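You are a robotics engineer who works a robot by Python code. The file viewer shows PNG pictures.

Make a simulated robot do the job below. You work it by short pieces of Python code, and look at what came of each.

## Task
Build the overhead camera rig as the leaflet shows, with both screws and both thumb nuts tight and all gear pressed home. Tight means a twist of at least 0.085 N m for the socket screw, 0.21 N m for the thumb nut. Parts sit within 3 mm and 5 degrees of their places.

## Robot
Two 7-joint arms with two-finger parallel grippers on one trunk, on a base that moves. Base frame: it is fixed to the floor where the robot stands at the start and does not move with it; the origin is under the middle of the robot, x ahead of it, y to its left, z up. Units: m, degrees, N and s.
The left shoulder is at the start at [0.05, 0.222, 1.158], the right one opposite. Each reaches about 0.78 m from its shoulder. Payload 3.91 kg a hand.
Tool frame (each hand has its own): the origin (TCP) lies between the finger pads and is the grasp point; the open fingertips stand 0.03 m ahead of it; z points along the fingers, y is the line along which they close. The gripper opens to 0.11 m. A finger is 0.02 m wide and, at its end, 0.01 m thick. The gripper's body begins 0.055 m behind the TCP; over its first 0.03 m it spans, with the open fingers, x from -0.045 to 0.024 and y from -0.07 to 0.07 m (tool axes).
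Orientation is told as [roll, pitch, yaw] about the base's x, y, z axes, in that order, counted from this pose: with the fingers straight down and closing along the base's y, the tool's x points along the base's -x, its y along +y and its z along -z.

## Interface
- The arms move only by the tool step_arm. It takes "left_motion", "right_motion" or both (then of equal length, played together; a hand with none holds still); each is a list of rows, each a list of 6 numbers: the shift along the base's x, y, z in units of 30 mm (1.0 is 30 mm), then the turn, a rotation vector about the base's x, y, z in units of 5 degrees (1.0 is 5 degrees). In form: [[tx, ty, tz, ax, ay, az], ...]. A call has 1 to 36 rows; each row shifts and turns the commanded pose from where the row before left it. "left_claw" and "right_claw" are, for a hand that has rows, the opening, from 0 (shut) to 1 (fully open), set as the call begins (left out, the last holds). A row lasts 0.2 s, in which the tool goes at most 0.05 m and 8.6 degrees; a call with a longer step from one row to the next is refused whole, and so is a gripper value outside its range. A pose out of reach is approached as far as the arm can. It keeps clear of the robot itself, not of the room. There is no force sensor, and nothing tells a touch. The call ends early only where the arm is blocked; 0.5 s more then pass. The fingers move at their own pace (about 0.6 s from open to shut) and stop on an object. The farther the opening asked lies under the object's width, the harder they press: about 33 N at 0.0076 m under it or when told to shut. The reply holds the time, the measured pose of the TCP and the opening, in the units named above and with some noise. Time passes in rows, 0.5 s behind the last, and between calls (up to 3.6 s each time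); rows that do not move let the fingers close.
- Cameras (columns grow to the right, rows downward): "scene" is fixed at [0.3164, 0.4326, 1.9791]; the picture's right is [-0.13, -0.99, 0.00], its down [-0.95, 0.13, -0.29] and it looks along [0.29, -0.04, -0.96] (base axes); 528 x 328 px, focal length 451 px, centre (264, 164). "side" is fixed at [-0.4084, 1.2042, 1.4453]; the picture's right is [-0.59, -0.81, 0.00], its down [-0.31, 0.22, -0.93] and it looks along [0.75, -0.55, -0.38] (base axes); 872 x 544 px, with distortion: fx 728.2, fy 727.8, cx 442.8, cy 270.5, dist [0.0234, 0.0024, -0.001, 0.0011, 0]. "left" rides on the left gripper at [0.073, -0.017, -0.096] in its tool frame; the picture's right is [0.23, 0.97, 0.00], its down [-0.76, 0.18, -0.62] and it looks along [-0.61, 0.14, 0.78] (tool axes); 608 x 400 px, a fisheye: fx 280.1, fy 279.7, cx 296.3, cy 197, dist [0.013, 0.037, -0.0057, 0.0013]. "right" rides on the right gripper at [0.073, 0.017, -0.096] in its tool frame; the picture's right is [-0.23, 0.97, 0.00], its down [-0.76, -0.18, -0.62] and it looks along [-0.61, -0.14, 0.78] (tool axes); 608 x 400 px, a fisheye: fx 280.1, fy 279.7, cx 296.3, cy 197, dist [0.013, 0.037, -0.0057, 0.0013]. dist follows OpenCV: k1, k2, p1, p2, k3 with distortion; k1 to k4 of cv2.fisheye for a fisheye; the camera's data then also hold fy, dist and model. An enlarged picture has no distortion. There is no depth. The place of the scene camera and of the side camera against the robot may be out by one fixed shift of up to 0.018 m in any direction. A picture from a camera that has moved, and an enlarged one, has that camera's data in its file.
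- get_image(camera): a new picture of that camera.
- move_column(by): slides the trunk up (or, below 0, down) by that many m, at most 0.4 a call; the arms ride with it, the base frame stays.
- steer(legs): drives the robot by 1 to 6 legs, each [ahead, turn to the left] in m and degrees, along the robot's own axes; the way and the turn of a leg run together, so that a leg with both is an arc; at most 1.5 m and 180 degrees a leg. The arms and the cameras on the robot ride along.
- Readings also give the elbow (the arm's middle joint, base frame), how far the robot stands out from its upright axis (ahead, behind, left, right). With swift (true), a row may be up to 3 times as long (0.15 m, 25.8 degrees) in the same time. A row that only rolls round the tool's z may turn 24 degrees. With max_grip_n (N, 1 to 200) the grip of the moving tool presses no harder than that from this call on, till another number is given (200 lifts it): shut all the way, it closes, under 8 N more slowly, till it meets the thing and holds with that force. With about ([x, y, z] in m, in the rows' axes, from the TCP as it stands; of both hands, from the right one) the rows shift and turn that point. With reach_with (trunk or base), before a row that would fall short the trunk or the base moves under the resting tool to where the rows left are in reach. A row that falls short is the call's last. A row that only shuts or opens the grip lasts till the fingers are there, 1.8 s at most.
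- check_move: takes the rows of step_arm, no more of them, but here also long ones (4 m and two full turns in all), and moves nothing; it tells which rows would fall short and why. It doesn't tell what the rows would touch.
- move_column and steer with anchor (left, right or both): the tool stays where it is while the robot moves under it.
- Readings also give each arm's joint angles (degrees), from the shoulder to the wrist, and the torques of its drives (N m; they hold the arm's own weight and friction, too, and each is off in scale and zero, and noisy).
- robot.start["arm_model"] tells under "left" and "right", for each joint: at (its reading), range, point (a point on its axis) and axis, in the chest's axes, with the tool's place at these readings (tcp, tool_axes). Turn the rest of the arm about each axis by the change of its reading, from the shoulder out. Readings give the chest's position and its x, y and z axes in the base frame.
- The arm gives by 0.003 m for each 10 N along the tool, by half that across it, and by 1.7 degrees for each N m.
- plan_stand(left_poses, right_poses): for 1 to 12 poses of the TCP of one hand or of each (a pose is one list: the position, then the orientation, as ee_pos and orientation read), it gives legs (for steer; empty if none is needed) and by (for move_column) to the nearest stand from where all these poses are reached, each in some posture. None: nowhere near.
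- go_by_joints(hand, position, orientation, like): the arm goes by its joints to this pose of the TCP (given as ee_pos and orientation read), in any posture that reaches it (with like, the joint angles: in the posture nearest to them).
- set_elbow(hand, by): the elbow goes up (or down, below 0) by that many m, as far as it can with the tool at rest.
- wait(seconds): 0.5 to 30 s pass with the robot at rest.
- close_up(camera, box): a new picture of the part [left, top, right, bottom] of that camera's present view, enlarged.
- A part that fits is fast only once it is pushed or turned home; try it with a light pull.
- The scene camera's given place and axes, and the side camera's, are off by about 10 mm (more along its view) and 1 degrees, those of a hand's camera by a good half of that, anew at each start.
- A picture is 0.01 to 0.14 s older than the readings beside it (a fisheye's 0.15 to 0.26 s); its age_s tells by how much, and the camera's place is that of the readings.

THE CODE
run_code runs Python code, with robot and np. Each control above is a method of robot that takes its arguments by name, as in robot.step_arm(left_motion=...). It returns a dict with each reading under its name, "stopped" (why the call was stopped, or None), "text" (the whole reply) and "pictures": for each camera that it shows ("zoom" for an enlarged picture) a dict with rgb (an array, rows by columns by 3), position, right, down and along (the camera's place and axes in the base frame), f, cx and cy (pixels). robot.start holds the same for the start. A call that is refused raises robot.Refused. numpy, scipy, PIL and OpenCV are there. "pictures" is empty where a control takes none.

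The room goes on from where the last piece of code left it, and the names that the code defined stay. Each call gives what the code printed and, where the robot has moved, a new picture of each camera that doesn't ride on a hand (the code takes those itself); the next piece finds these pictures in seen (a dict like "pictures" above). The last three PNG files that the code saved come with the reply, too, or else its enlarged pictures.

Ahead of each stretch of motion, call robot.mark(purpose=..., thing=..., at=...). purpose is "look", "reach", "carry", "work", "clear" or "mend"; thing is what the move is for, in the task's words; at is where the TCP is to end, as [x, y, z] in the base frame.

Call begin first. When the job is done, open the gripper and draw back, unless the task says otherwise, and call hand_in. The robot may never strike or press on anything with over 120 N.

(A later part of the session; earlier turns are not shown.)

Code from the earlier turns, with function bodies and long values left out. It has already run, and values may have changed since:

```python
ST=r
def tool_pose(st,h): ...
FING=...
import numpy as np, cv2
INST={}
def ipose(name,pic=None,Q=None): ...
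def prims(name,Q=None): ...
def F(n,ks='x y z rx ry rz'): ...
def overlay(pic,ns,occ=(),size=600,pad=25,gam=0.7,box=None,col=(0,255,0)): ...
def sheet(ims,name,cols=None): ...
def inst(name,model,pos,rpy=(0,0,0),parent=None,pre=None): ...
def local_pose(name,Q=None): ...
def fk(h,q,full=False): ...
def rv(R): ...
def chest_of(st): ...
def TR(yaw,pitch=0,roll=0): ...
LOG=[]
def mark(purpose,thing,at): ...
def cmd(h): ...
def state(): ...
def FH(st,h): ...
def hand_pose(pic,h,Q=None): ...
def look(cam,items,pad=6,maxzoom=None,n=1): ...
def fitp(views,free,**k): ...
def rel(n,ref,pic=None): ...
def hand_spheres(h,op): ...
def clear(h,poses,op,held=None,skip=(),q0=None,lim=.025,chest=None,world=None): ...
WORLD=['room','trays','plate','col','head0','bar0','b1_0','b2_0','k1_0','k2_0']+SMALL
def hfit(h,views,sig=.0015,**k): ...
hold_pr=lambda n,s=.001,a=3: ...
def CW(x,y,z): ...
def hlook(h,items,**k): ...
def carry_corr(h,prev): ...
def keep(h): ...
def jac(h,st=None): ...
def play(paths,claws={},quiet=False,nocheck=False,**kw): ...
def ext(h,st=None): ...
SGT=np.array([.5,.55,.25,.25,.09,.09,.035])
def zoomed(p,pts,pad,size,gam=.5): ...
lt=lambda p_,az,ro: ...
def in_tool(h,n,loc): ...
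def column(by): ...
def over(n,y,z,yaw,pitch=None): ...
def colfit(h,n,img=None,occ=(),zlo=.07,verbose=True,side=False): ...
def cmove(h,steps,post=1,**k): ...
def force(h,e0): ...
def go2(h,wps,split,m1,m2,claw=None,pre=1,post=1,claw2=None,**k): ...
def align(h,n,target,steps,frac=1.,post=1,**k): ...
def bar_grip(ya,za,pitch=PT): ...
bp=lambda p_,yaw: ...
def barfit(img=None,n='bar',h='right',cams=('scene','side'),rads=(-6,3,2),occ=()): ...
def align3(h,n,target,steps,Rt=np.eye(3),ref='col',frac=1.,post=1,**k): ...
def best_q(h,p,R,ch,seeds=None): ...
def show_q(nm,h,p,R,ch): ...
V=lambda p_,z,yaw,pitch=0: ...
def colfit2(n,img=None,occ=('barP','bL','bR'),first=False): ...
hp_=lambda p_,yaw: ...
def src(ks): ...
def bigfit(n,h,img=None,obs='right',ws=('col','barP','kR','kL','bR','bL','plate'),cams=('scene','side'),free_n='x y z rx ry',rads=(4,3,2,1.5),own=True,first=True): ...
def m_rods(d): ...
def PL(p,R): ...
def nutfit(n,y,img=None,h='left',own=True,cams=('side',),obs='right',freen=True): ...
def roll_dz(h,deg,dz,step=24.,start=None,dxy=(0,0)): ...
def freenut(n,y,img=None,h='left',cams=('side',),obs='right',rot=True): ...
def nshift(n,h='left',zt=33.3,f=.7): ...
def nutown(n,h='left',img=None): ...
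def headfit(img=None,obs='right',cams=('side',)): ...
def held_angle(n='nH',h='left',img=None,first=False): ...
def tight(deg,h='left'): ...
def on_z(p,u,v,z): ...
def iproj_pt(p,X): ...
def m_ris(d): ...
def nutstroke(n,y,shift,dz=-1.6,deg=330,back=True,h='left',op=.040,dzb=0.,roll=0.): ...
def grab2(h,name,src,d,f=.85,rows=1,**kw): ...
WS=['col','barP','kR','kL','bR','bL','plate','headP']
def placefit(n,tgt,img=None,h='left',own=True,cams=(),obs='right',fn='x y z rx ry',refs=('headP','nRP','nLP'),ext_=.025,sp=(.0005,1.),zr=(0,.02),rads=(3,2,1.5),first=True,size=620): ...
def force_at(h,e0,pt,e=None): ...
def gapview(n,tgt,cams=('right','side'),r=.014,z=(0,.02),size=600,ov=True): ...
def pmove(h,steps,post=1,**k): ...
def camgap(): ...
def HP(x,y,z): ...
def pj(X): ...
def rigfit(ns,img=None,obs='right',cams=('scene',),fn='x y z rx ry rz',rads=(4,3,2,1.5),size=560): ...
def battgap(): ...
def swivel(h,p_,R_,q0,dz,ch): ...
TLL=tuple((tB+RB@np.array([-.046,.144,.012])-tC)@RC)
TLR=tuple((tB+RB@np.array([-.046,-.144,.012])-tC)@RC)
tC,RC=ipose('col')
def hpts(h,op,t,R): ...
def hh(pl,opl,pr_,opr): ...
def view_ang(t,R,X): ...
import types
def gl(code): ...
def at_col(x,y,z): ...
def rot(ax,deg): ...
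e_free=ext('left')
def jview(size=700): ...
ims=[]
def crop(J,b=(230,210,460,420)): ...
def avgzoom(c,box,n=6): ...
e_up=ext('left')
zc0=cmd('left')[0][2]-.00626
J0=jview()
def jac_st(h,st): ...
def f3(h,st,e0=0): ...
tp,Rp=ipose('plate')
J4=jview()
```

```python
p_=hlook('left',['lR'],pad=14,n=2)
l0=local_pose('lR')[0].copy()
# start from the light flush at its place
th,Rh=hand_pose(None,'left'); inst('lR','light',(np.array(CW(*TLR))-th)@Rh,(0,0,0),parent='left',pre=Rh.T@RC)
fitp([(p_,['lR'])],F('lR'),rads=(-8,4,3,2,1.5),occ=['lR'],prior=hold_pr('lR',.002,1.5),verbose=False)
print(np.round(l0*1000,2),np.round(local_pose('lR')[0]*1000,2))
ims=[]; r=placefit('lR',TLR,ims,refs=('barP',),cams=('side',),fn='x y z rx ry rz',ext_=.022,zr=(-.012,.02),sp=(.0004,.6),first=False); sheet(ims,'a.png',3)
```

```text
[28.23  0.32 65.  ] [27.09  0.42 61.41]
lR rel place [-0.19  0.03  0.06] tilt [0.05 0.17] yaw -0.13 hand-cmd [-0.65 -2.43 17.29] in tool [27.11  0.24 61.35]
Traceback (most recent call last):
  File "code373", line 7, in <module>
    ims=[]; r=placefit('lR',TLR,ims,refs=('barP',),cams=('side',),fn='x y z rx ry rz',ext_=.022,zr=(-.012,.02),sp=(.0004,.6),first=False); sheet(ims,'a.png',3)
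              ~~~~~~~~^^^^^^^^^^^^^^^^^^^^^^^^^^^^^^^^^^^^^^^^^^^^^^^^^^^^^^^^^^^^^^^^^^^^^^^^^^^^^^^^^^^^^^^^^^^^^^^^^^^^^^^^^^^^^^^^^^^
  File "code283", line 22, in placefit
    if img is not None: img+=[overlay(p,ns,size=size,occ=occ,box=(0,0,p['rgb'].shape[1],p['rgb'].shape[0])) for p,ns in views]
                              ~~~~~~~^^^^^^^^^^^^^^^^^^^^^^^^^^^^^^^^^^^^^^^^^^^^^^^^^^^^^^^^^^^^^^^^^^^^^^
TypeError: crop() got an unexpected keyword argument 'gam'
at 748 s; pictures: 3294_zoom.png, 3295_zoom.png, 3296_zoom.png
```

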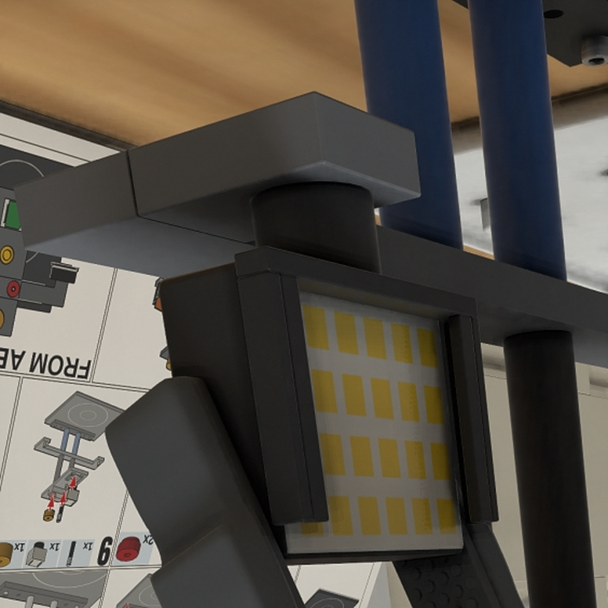

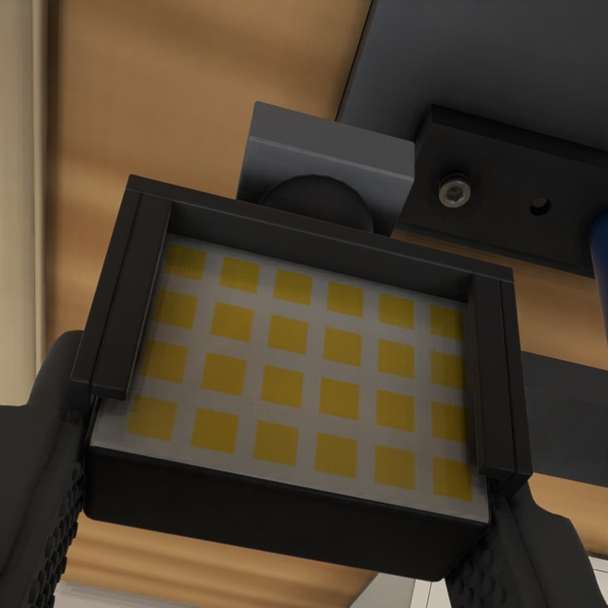

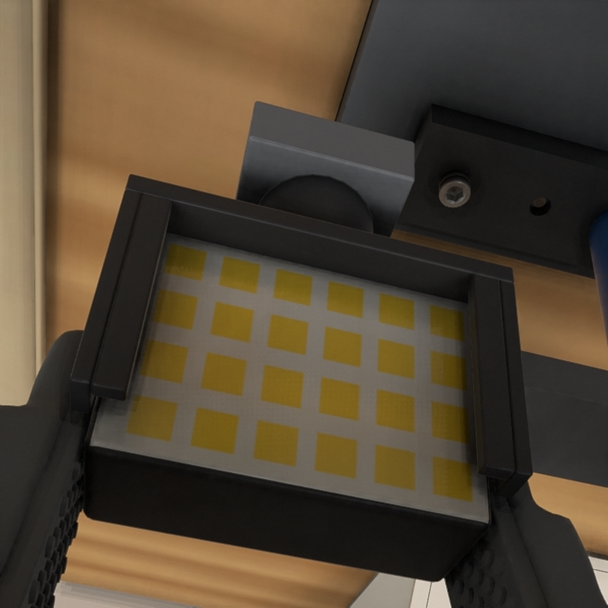

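```python
jcrop=crop
import re
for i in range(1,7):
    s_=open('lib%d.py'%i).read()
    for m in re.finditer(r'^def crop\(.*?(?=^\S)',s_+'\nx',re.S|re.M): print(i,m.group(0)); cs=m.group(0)
exec(cs)
defs=set()
for i in range(1,7): defs|=set(re.findall(r'^def (\w+)',open('lib%d.py'%i).read(),re.M))
print([d_ for d_ in defs if not callable(globals().get(d_))], defs&{'hh','hpts','rot','view_ang','at_col','jview','avgzoom','f3','jac_st','gl'})
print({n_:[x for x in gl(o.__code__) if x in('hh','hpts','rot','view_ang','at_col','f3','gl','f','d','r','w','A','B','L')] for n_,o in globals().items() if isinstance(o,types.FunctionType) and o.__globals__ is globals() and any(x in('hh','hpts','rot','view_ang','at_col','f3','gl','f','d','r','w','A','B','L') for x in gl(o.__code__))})
```

```text
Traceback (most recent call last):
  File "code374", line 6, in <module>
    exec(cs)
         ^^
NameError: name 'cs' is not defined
at 748 s; pictures: none, as the robot has not moved
```

```python
users=[n_ for n_,o in list(globals().items()) if isinstance(o,types.FunctionType) and o.__globals__ is globals() and 'crop' in gl(o.__code__)]
print(users)
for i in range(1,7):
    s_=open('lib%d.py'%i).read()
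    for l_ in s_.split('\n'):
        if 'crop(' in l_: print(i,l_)
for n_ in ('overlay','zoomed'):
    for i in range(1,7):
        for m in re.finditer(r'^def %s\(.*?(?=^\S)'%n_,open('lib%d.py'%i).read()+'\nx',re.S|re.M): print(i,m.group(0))
```

```text
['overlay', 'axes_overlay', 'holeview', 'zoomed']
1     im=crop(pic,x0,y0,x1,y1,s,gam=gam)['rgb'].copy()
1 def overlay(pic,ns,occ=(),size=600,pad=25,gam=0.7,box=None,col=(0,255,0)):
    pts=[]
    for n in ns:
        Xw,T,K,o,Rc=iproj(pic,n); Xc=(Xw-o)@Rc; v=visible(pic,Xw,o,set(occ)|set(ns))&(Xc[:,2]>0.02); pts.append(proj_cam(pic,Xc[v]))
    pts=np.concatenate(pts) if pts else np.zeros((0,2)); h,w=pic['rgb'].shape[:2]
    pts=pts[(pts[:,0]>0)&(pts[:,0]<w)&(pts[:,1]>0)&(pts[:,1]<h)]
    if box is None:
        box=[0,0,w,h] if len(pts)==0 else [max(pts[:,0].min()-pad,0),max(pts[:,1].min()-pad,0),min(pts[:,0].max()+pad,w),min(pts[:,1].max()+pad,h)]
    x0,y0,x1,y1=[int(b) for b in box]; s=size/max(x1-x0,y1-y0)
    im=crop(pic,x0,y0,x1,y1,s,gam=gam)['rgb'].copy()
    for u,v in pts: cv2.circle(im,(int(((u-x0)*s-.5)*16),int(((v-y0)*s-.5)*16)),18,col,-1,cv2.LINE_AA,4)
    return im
at 748 s; pictures: none, as the robot has not moved
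```

```python
def crop(pic,x0,y0,x1,y1,s,gam=1.):
    x0,y0,x1,y1=[int(v_) for v_ in(x0,y0,x1,y1)]; H,W=pic['rgb'].shape[:2]; x0=max(x0,0); y0=max(y0,0); x1=min(x1,W); y1=min(y1,H)
    a=pic['rgb'][y0:y1,x0:x1].astype(np.float32)/255
    a=cv2.resize(a,None,fx=s,fy=s,interpolation=cv2.INTER_CUBIC if s>1 else cv2.INTER_AREA)
    o=dict(pic); o['rgb']=(np.clip(a,0,1)**gam*255).astype(np.uint8); return o
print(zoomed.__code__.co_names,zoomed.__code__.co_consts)
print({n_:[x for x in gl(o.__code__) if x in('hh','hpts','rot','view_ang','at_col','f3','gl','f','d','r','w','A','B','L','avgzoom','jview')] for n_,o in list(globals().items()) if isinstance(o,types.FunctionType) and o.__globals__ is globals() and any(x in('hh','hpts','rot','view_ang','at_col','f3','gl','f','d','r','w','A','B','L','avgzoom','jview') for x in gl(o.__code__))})
ims=[]; r=placefit('lR',TLR,ims,refs=('barP',),cams=('side',),fn='x y z rx ry rz',ext_=.022,zr=(-.012,.02),sp=(.0004,.6),first=False); sheet(ims,'a.png',3)
```

```text
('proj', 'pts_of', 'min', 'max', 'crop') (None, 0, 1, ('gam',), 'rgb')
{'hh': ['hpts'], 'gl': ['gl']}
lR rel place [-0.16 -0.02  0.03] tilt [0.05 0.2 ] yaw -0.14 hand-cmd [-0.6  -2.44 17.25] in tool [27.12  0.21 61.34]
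at 748 s; pictures: a.png
```

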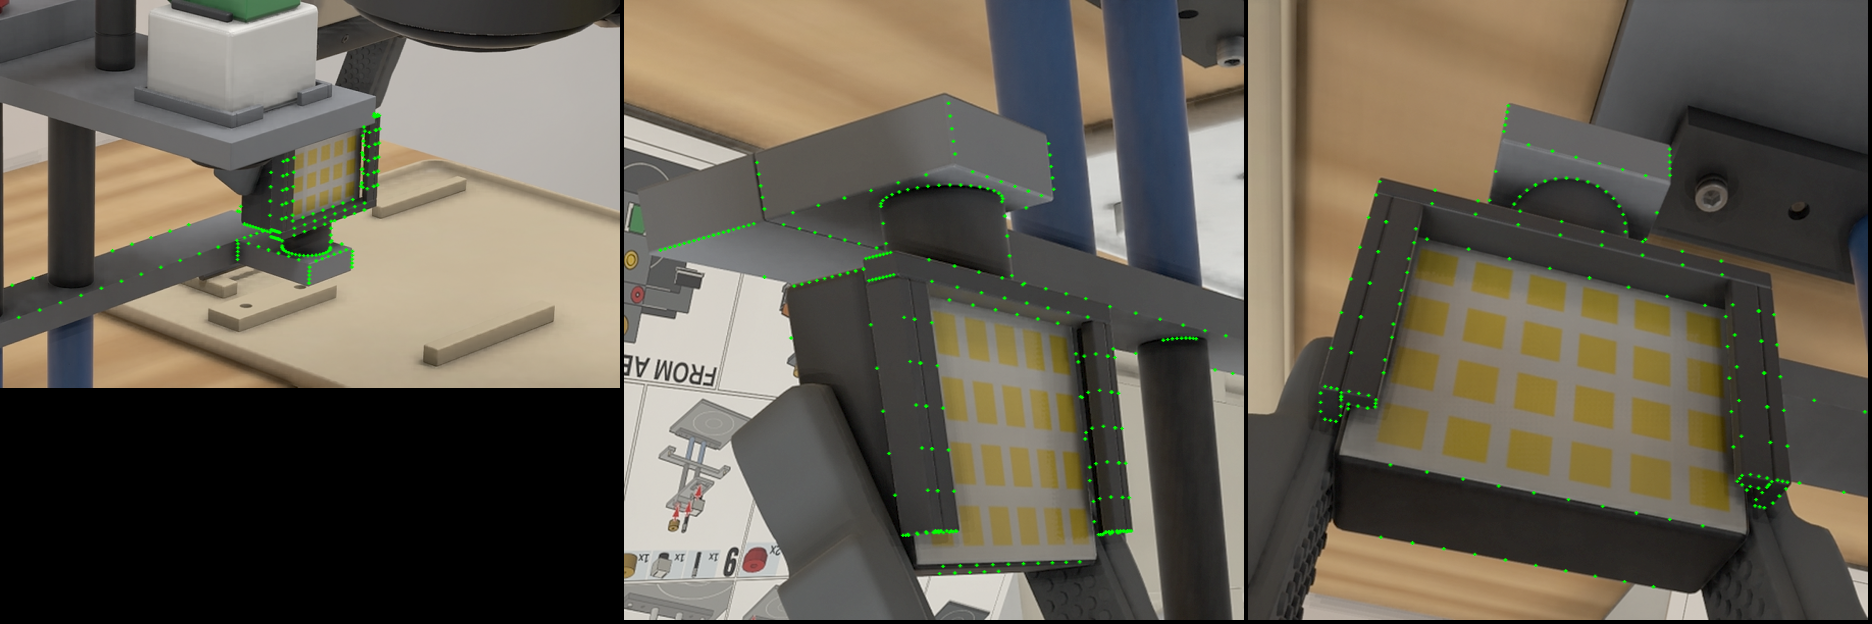

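```python
zc0=cmd('left')[0][2]+.01725
pmove('left',[((.7,-1.3,17.25+4.5),.025)],post=2)
print('c',(cmd('left')[0][2]-zc0)*1000,force_at('left',e_free,ipose('lR')[0]),force_at('left',e_up,ipose('lR')[0]), ST['left_elbow'])
r=placefit('lR',TLR,None,refs=('barP',),cams=('side',),fn='x y z rx ry rz',ext_=.022,zr=(-.012,.02),sp=(.0004,.6),first=False)
J5=jview(); sheet([jcrop(J0),jcrop(J5)],'a.png',2)
```

```text
t=749.8 left [0.6618, 0.2535, 1.0063] [0.1, -20.2, 8.2] op=0.0634 q=[94.4, 23.2, -104.0, 92.3, 73.4, -80.6, 100.4] tq=[14.41, 0.68, 5.32, -0.98, -0.11, -0.72, -0.15] chest=[0.1483, 0.3347, 1.2276]
   meas-cmd mm [ 0.02 -1.21 -2.45] deg [-0.08 -0.39  0.21]
c 4.50019691085779 [-0.8  3.1  2.2] [ 0.8 -0.4 -0.3] [0.5659, 0.5253, 1.2442]
lR rel place [-0.2   0.23  2.26] tilt [ 0.9  -0.07] yaw -0.18 hand-cmd [-0.49 -1.15 -2.35] in tool [27.03  0.19 61.35]
at 750 s; pictures: scene, side, a.png
```

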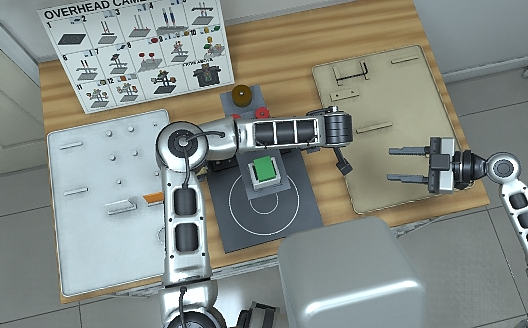

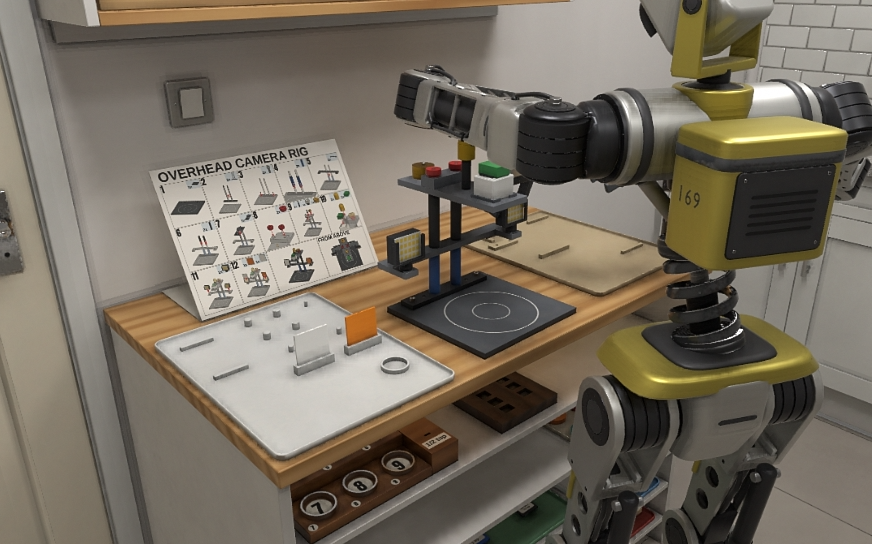

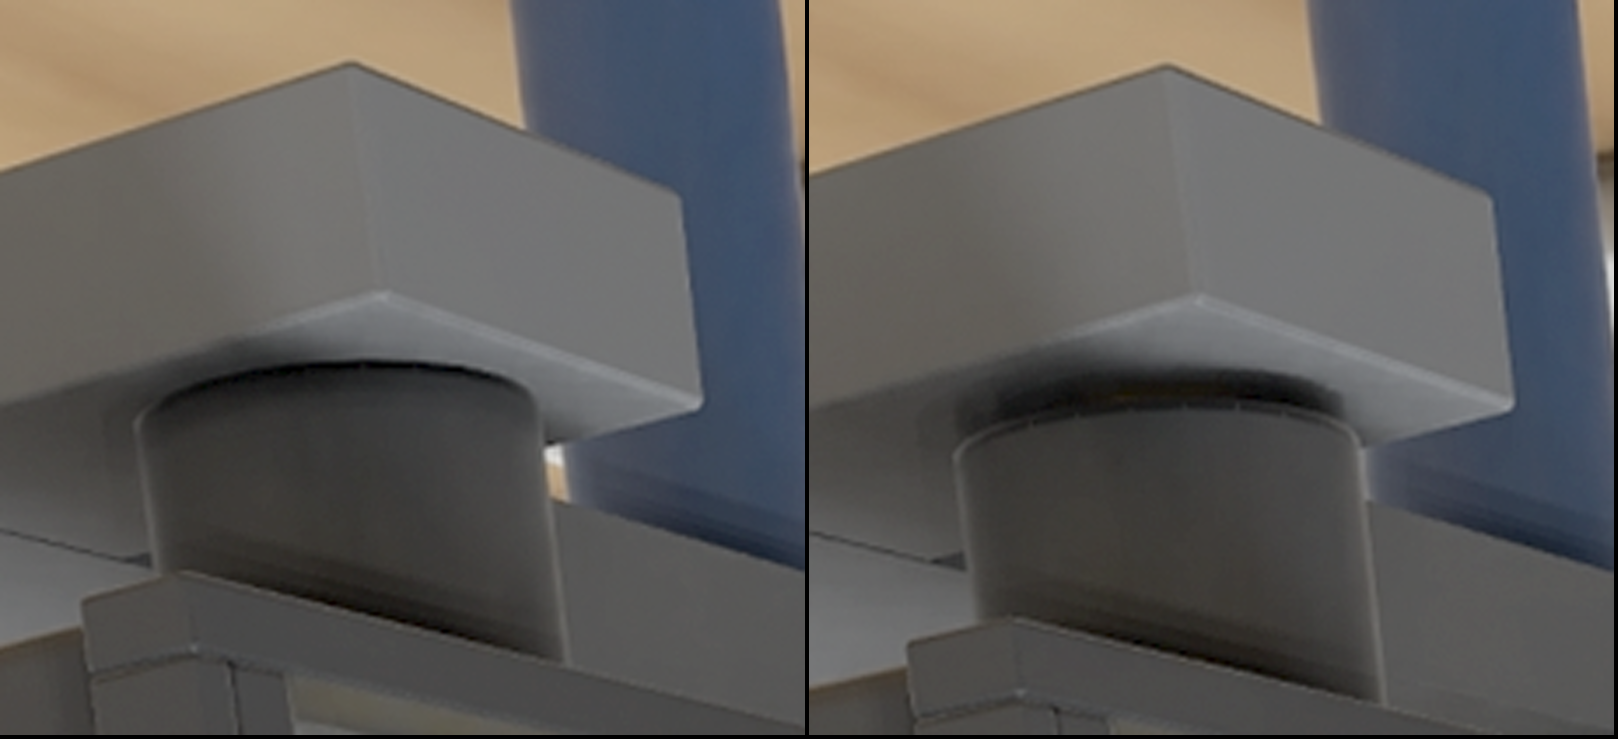

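```python
mark('mend','right light',cmd('left')[0])
prev=keep('left'); play({'left':[cmd('left')]*2},{'left':0.},max_grip_n=3); carry_corr('left',prev)
J6=jview(); sheet([jcrop(J5),jcrop(J6)],'a.png',2)
```

```text
t=750.3 left [0.6615, 0.254, 1.0064] [-0.3, -20.1, 8.3] op=0.0640 q=[94.3, 23.5, -104.0, 92.7, 73.2, -80.4, 100.7] tq=[13.6, 0.19, 4.82, -0.37, 0.04, -0.63, -0.16] chest=[0.1483, 0.3348, 1.2276]
   meas-cmd mm [-0.28 -0.71 -2.35] deg [-0.46 -0.34  0.17]
at 750 s; pictures: scene, side, a.png
```

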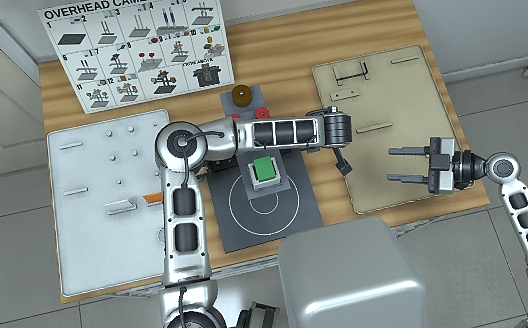

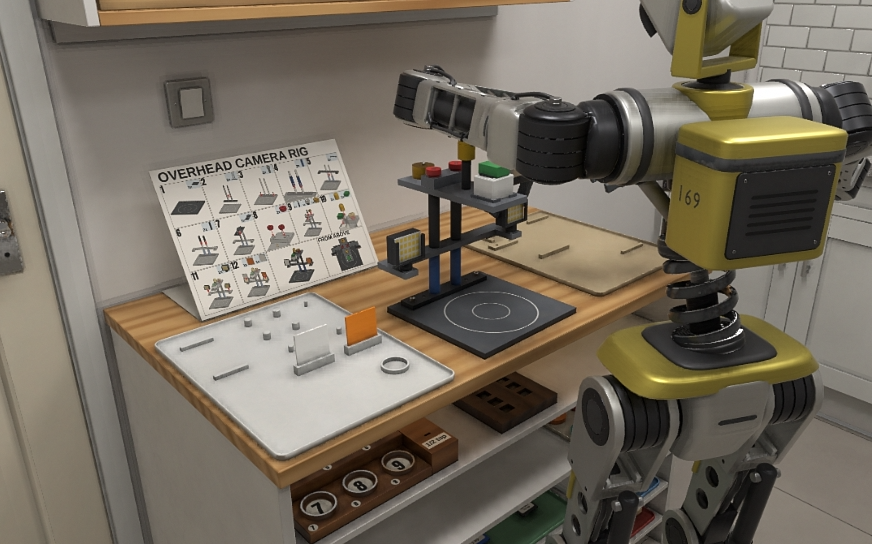

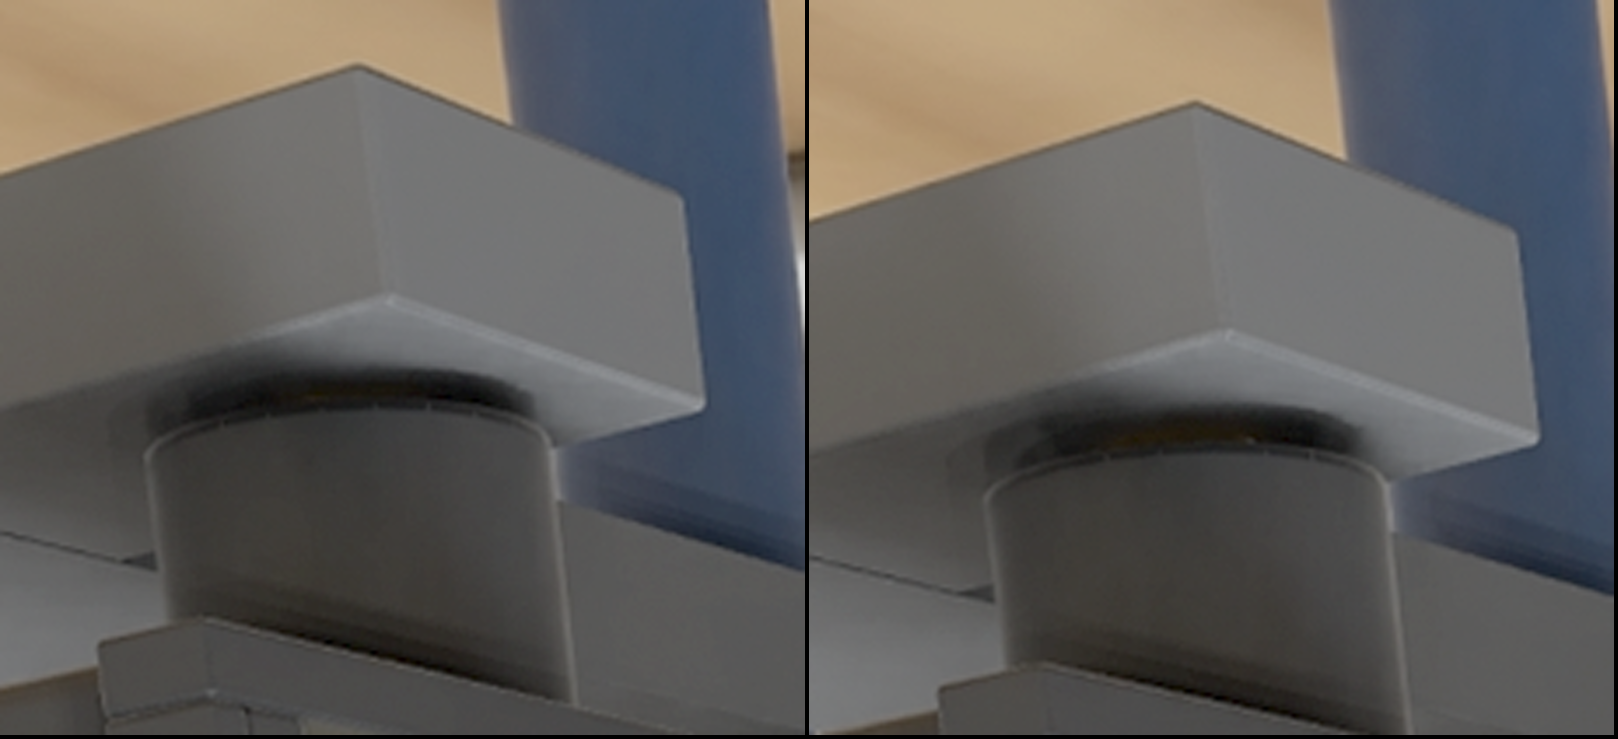

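```python
mark('mend','right light',cmd('left')[0]+[0,0,-.004])
prev=keep('left'); play({'left':[cmd('left')]},{'left':0.},max_grip_n=200,quiet=True); carry_corr('left',prev)
print(ST['left_opening'])
pmove('left',[((0,0,-14.5),.025)],post=2)
print('c',(cmd('left')[0][2]-zc0)*1000,force_at('left',e_free,ipose('lR')[0]))
pmove('left',[((0,0,9.5),.02)],post=1,quiet=True)
print('c',(cmd('left')[0][2]-zc0)*1000,force_at('left',e_free,ipose('lR')[0]))
prev=keep('left'); play({'left':[cmd('left')]},{'left':0.},max_grip_n=3,quiet=True); carry_corr('left',prev)
print(ST['left_opening'],force_at('left',e_free,ipose('lR')[0]))
pmove('left',[((0,0,7),.015)],post=1)
print('c',(cmd('left')[0][2]-zc0)*1000,force_at('left',e_free,ipose('lR')[0]),ST['left_elbow'])
S=state(); occ=[x for x in WORLD if x not in('room','trays')]+['lR']; fitp([(look('right',['headP','barP'],pad=8,n=2),WS)],FH(S,'right'),rads=(-6,3,2),occ=occ,verbose=False)
J7=jview(); sheet([jcrop(J0),jcrop(J7)],'a.png',2)
```

```text
0.0634
t=752.3 left [0.6604, 0.2529, 1.0045] [0.0, -20.9, 8.3] op=0.0632 q=[93.8, 22.9, -104.1, 92.3, 72.2, -80.6, 101.1] tq=[4.49, -0.93, -0.41, -0.03, 0.91, 0.6, -0.02] chest=[0.1464, 0.3352, 1.2296]
   meas-cmd mm [-1.38 -1.81 10.25] deg [-0.07 -1.09  0.27]
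c -9.999802705603521 [  0.1  -1.2 -21.4]
c -0.4998029568838991 [-1.5  0.6 -6.2]
0.0638 [-1.2  0.8 -3.6]
t=755.4 left [0.6616, 0.2537, 1.0105] [0.4, -20.2, 8.2] op=0.0638 q=[95.5, 22.9, -104.7, 92.5, 74.4, -80.6, 100.6] tq=[14.47, -0.06, 5.75, -0.78, -0.25, -0.09, -0.07] chest=[0.1483, 0.3359, 1.2267]
   meas-cmd mm [-0.18 -1.01 -0.25] deg [ 0.2  -0.35  0.31]
c 6.500196857960772 [-0.6  0.5  1.3] [0.5696, 0.5242, 1.2506]
at 755 s; pictures: scene, side, a.png
```

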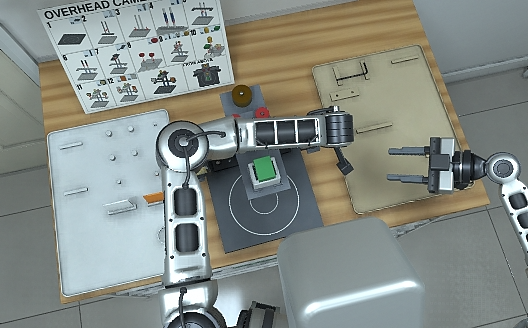

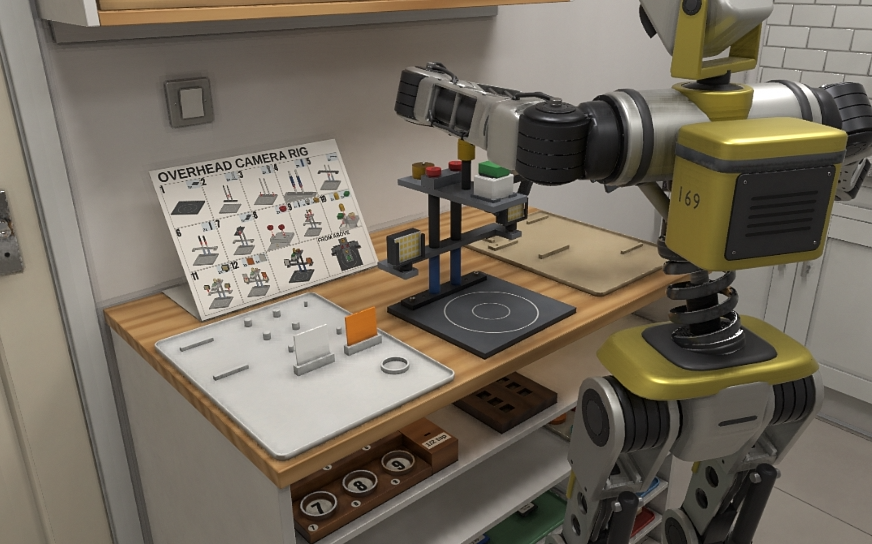

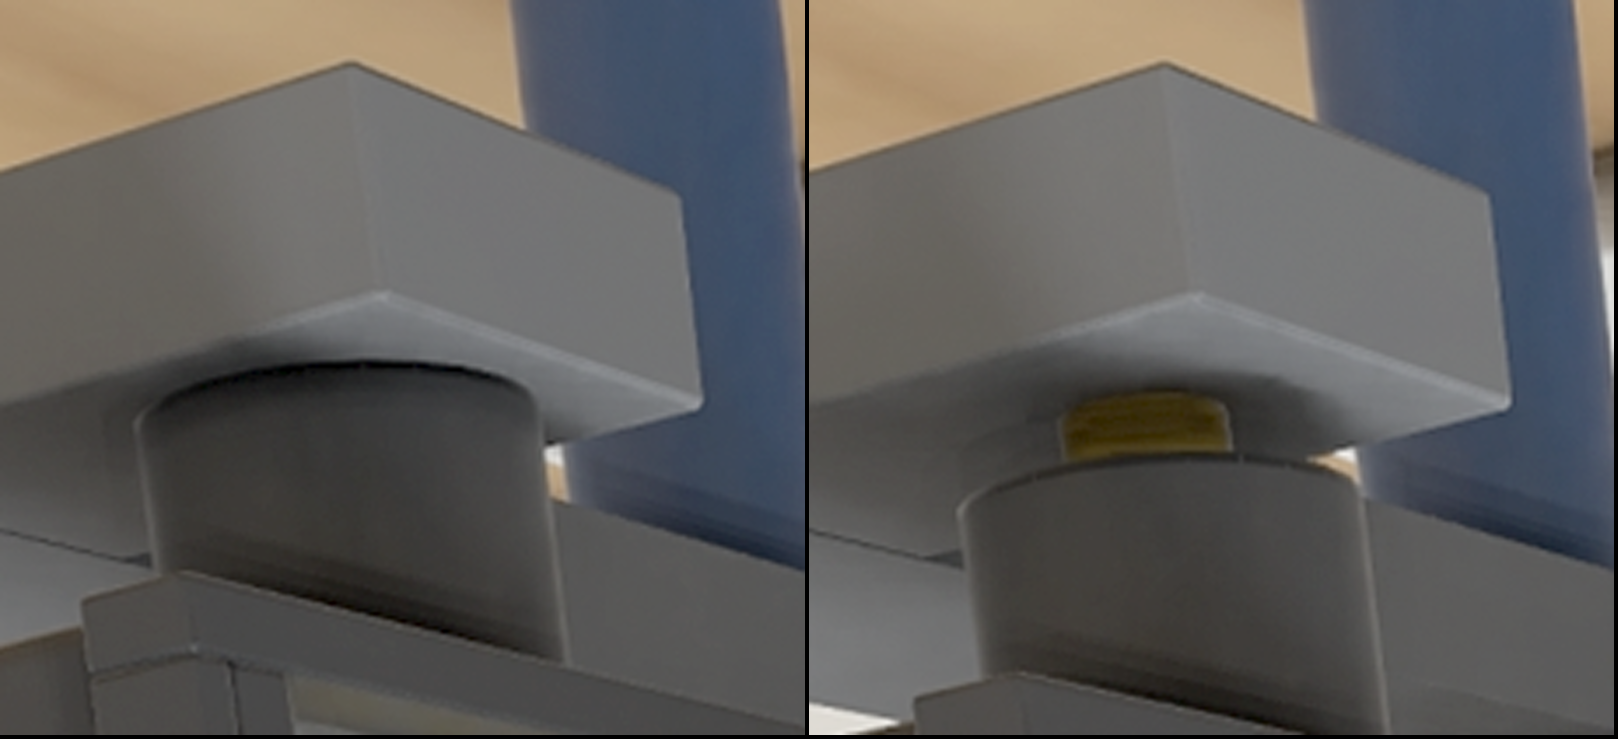

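```python
mark('mend','right light',cmd('left')[0]+[0,0,-.003])
pmove('left',[((0,0,-3.3),.012)],post=0,quiet=True)
J8=jview()
prev=keep('left'); play({'left':[cmd('left')]},{'left':.070}); carry_corr('left',prev)
S=state(); fitp([(look('right',['headP','barP'],pad=8,n=2),WS)],FH(S,'right'),rads=(-6,3,2),occ=occ,verbose=False)
J9=jview(); sheet([cv2.resize(jcrop(j),None,fx=.8,fy=.8) for j in(J0,J8,J9)],'a.png',3)
inst('lRP','light',TLR,parent='col')
if 'lRP' not in WORLD: WORLD.append('lRP')
rigfit(['lRP'],None,cams=('side',))
```

```text
t=757.5 left [0.662, 0.2543, 1.0069] [0.3, -20.2, 7.9] op=0.0691 q=[95.2, 23.1, -104.8, 92.6, 74.0, -80.3, 100.5] tq=[13.45, -0.84, 5.52, -0.73, -0.24, -0.02, -0.03] chest=[0.1482, 0.3359, 1.2268]
   meas-cmd mm [ 0.22 -0.41 -0.55] deg [ 0.11 -0.36 -0.02]
lRP [ -47.23 -143.42  106.89] [-0.2   0.19 -0.03]
at 758 s; pictures: scene, side, a.png
```

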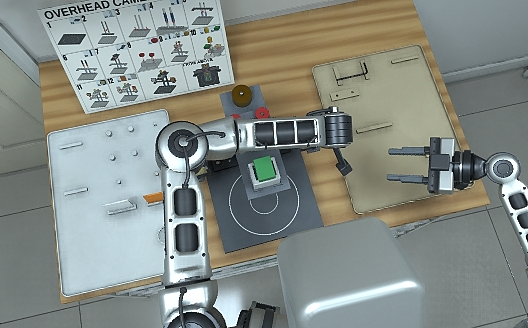

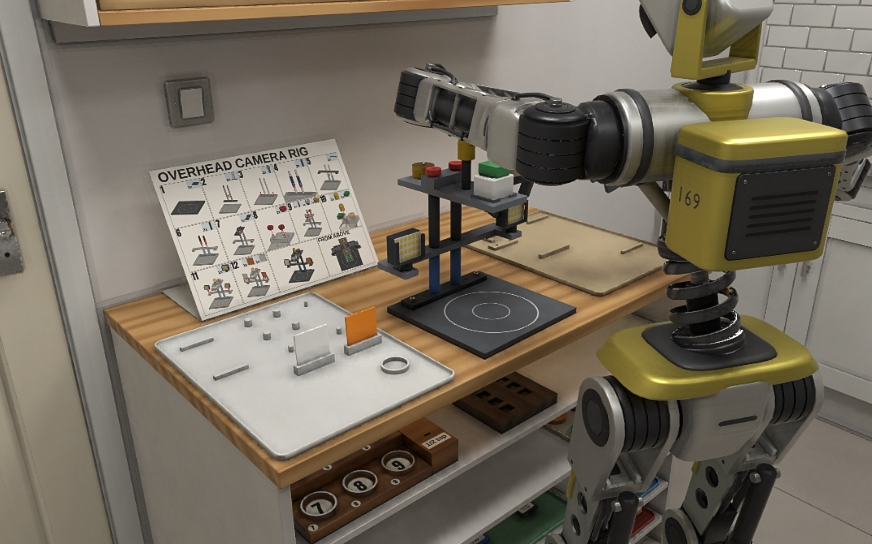

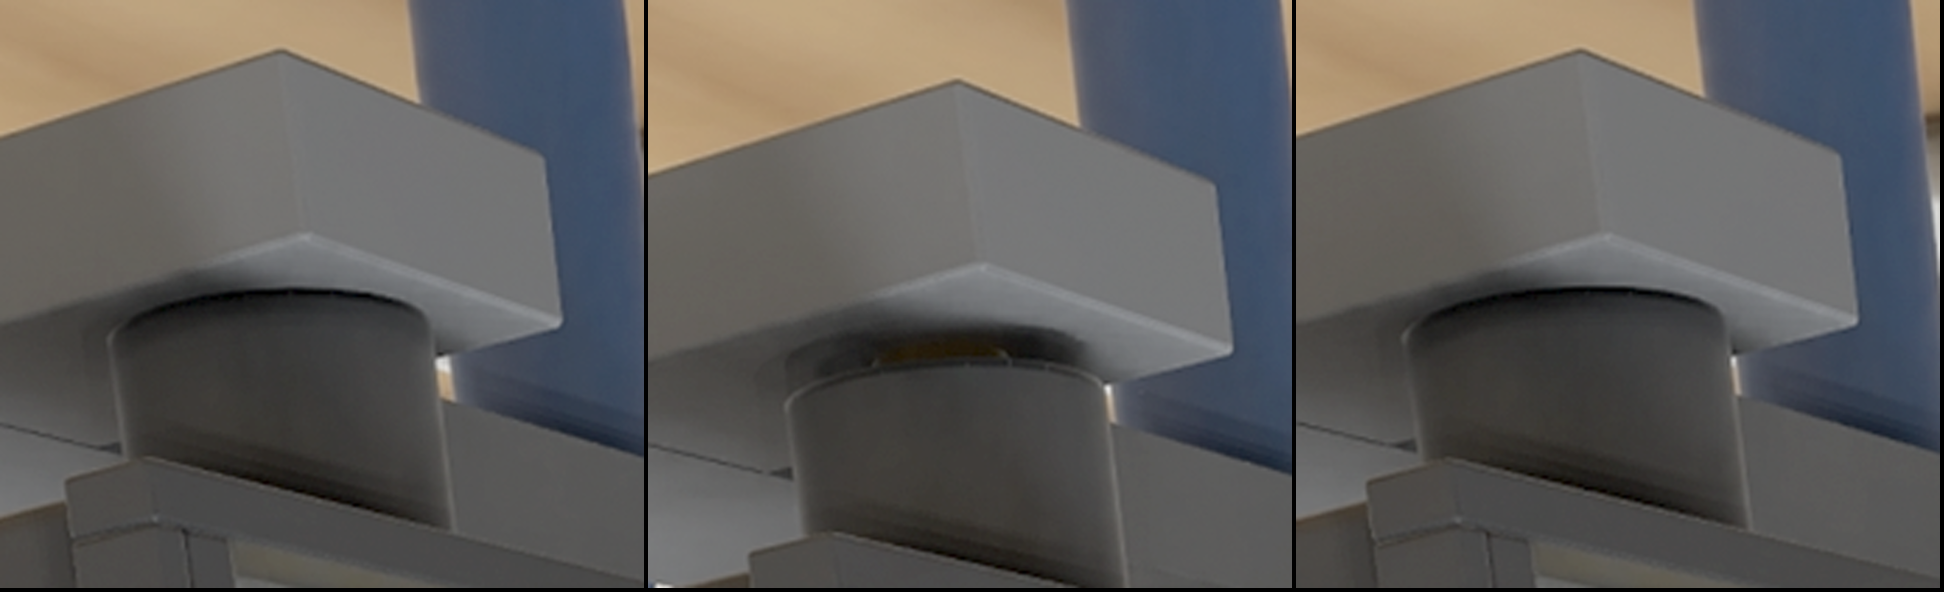

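```python
if 'lR' in INST: INST_lR=INST['lR']
def handfit(h,ns,ims=None):
    S=state(); p_=hlook(h,ns[:1],pad=16,n=2); occ=[w for w in WORLD if w not in('room','trays')]
    views=[(p_,ns)]; hfit(h,views,rads=(-7,3,2),occ=occ,verbose=False)
    if ims is not None: ims.append(overlay(p_,ns,size=600,occ=occ))
ims=[]; handfit('left',['lRP','barP'],ims); sheet(ims,'a.png',1)
print(np.round(in_tool('left','lRP',[.0095,0,.055]),2), np.round(np.degrees(rv(hand_pose(None,'left')[1]@(RC@TR(0,20)).T)),2))
sp=hand_spheres('left',0.)['finger']; tip=sp[sp[:,2]>.022]; print(np.round(tip.min(0)*1000,1),np.round(tip.max(0)*1000,1)); print(FING if len(str(FING))<1500 else type(FING))
```

```text
hand-cmd [-0.98  0.18 -0.56]
[-0.38 -1.43 15.5 ] [ 0.28 -0.11 -0.29]
[-10.  -11.   22.5   0. ] [10. 11. 30.  0.]
<class 'list'>
at 758 s; pictures: a.png
```

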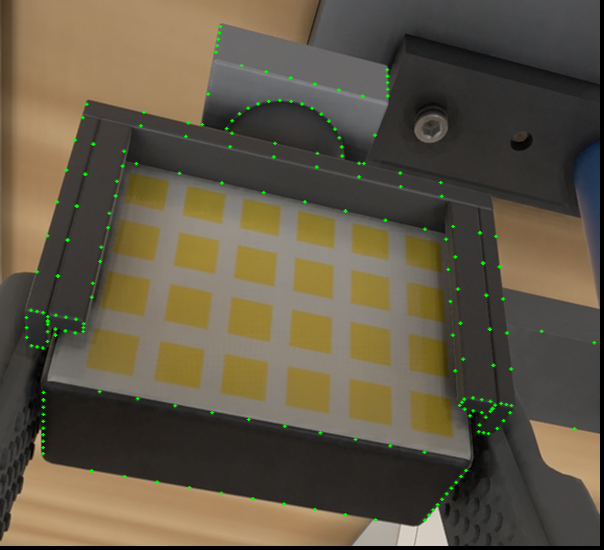

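```python
mark('mend','right light',cmd('left')[0]+[0,0,.003])
tc,Rc=cmd('left'); prev=keep('left'); p1=(tc+Rc@np.array([0,-1.2,0])*1e-3,Rc)
play({'left':[p1,p1,p1]},{'left':0.},max_grip_n=1.5,quiet=True); carry_corr('left',prev); print(ST['left_opening'])
pmove('left',[((0,0,4),.015)],post=1)
def obsfit():
    S=state(); occ=[x for x in WORLD if x not in('room','trays')]; fitp([(look('right',['headP','barP'],pad=8,n=2),WS)],FH(S,'right'),rads=(-6,3,2),occ=occ,verbose=False)
obsfit(); J10=jview(); sheet([jcrop(J9),jcrop(J10)],'a.png',2)
```

```text
0.0639
t=759.7 left [0.6613, 0.2517, 1.008] [0.3, -19.9, 8.1] op=0.0639 q=[95.1, 22.8, -104.5, 92.0, 74.3, -80.6, 100.2] tq=[16.44, -1.42, 6.69, -0.74, -0.68, 0.2, -0.05] chest=[0.1484, 0.3362, 1.2267]
   meas-cmd mm [-0.65 -1.83 -3.45] deg [ 0.07 -0.06  0.18]
at 760 s; pictures: scene, side, a.png
```

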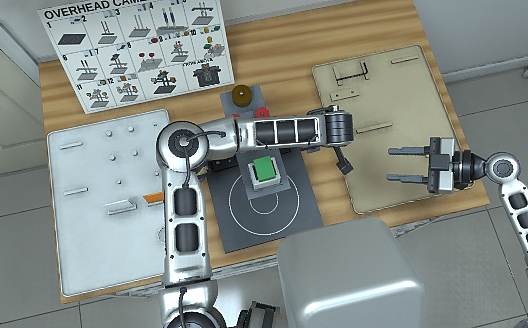

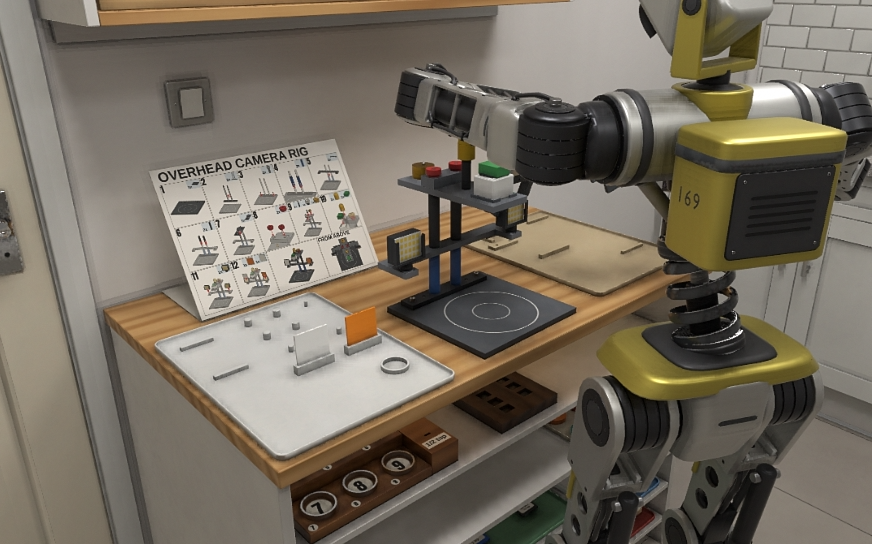

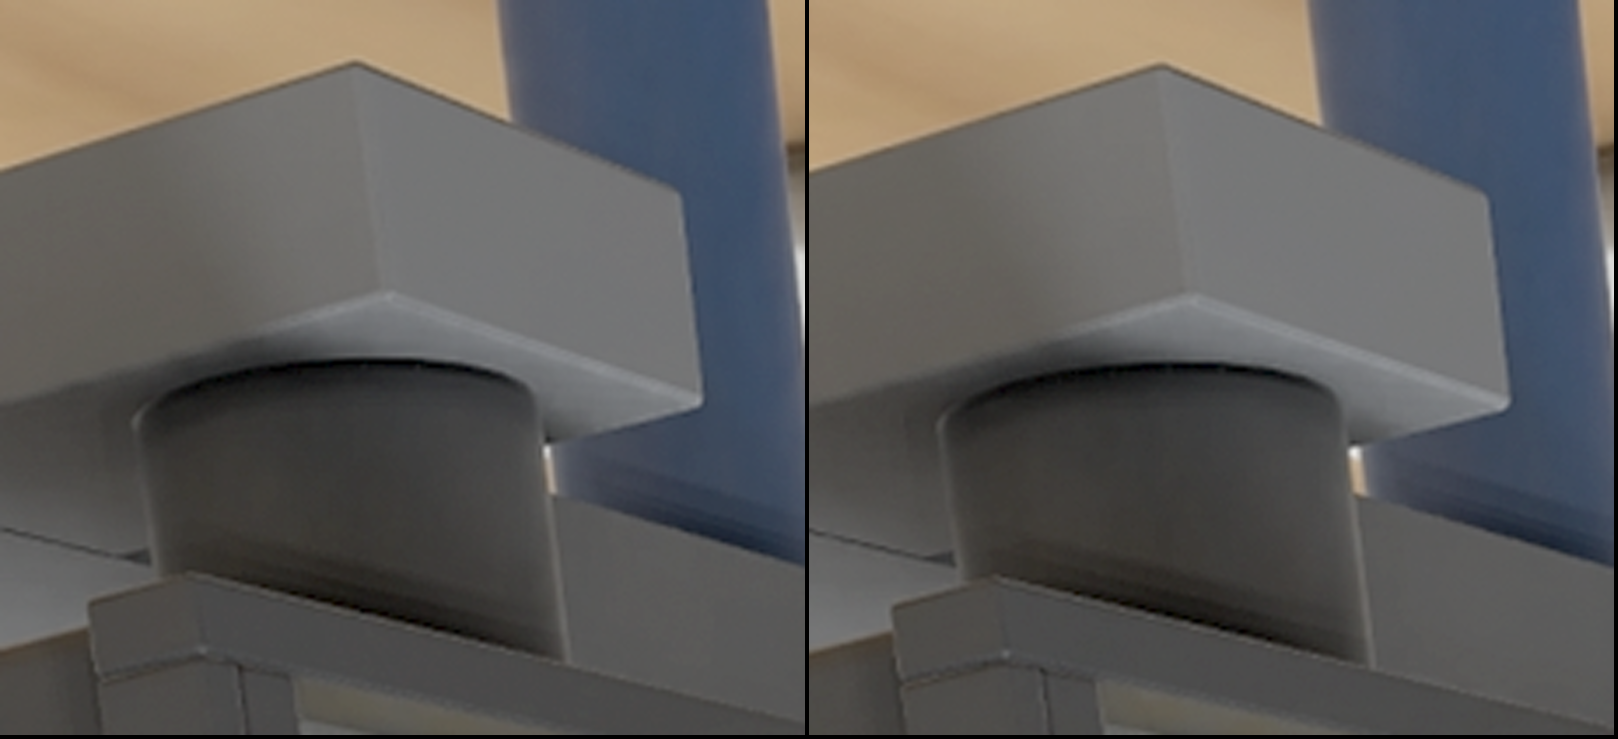

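```python
print(force_at('left',e_free,ipose('lRP')[0]),force_at('left',e_up,ipose('lRP')[0]))
for i,st in list(enumerate(LOG))[-10:]:
    t,R=tool_pose(st,'left'); print(i,'%.1f'%st['t'],np.round((t-tC)@RC*1000,1),np.round(st['left_orientation'],1),st['left_opening'],np.round(f3('left',st),1))
ims=[]; handfit('left',['lRP','barP'],ims); print(np.round(in_tool('left','lRP',[.0095,0,.055]),2))
rigfit(['lRP'],None,cams=('side',))
```

```text
[ 0.1 -1.   3.8] [ 1.6 -4.4  1.4]
405 750.3 [ -42.7 -142.8  175.8] [ -0.3 -20.1   8.3] 0.064 [0.6 4.5 1.1]
406 750.8 [ -42.8 -143.   175.8] [  0.  -20.1   8.3] 0.0634 [1.6 4.4 1.3]
407 752.3 [ -43.9 -143.8  173.9] [  0.  -20.9   8.3] 0.0632 [  2.6  -0.9 -20.8]
408 753.6 [ -43.8 -143.8  174.1] [  0.2 -20.6   8.3] 0.0632 [ 0.4  1.6 -5.7]
409 754.1 [ -44.3 -143.8  173.9] [  0.2 -20.4   8.3] 0.0638 [ 0.9  1.6 -3.2]
410 755.4 [ -42.6 -143.1  179.9] [  0.4 -20.2   8.2] 0.0638 [1.5 1.5 1.8]
411 756.4 [ -43.4 -142.7  176. ] [  0.  -20.    8.4] 0.0638 [2.9 3.  0.8]
412 757.5 [ -42.1 -142.6  176.3] [  0.3 -20.2   7.9] 0.0691 [1.7 1.  0.3]
413 758.3 [ -43.2 -143.4  175.1] [  0.1 -20.1   8. ] 0.0639 [1.7 1.9 0.8]
414 759.7 [ -43.2 -145.1  177.4] [  0.3 -19.9   8.1] 0.0639 [ 2.2 -0.5  4.3]
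hand-cmd [-1.02 -0.21 -3.54]
[-0.21  0.16 16.5 ]
lRP [ -47.03 -143.58  107.04] [-0.2   0.23 -0.13]
at 760 s; pictures: 3405_zoom.png, 3406_zoom.png, 3407_zoom.png
```

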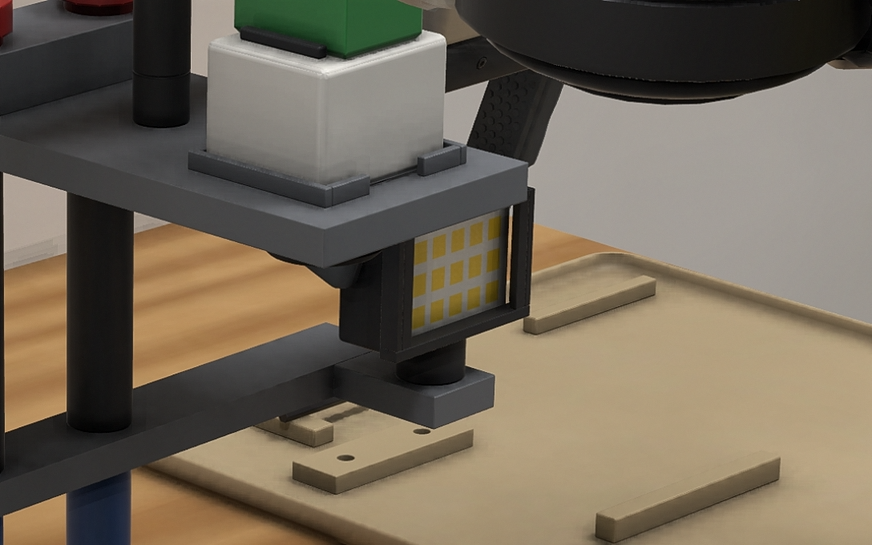

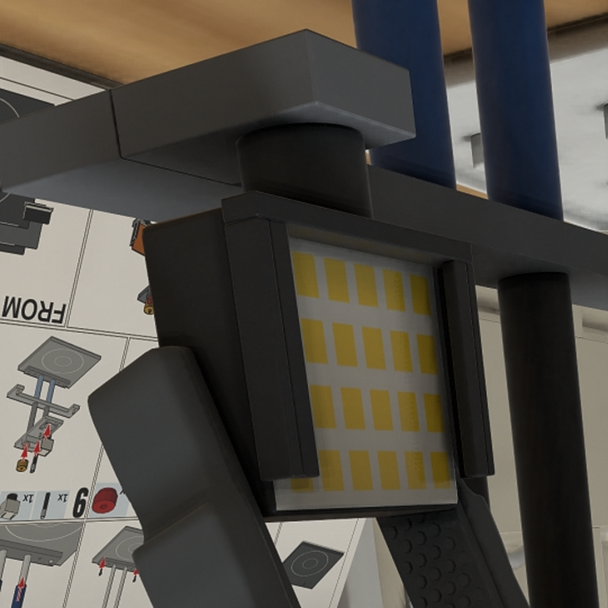

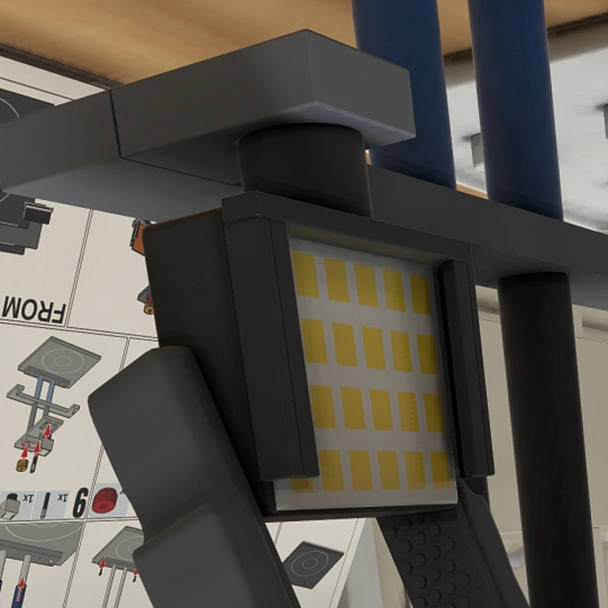

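```python
prev=keep('left'); tc,Rc=cmd('left')
play({'left':[(tc,Rc)]+[(tc+[0,0,z],Rc) for z in(.001,.002,.003,.003)]},{'left':0.},max_grip_n=3.5); carry_corr('left',prev)
print(force_at('left',e_free,ipose('lRP')[0]),np.round(f3('left',ST),1))
obsfit(); J11=jview(); sheet([jcrop(J9),jcrop(J11)],'a.png',2)
```

```text
t=760.7 left [0.6621, 0.2529, 1.0104] [0.3, -20.1, 8.1] op=0.0639 q=[95.4, 22.9, -104.3, 92.3, 74.4, -80.9, 100.3] tq=[16.13, -1.01, 7.04, -0.26, -0.39, 0.31, -0.13] chest=[0.1489, 0.3357, 1.2271]
   meas-cmd mm [ 0.15 -0.63 -4.05] deg [ 0.1  -0.26  0.18]
[-1.3 -0.9  4.5] [ 0.6 -0.6  4.7]
at 761 s; pictures: scene, side, a.png
```

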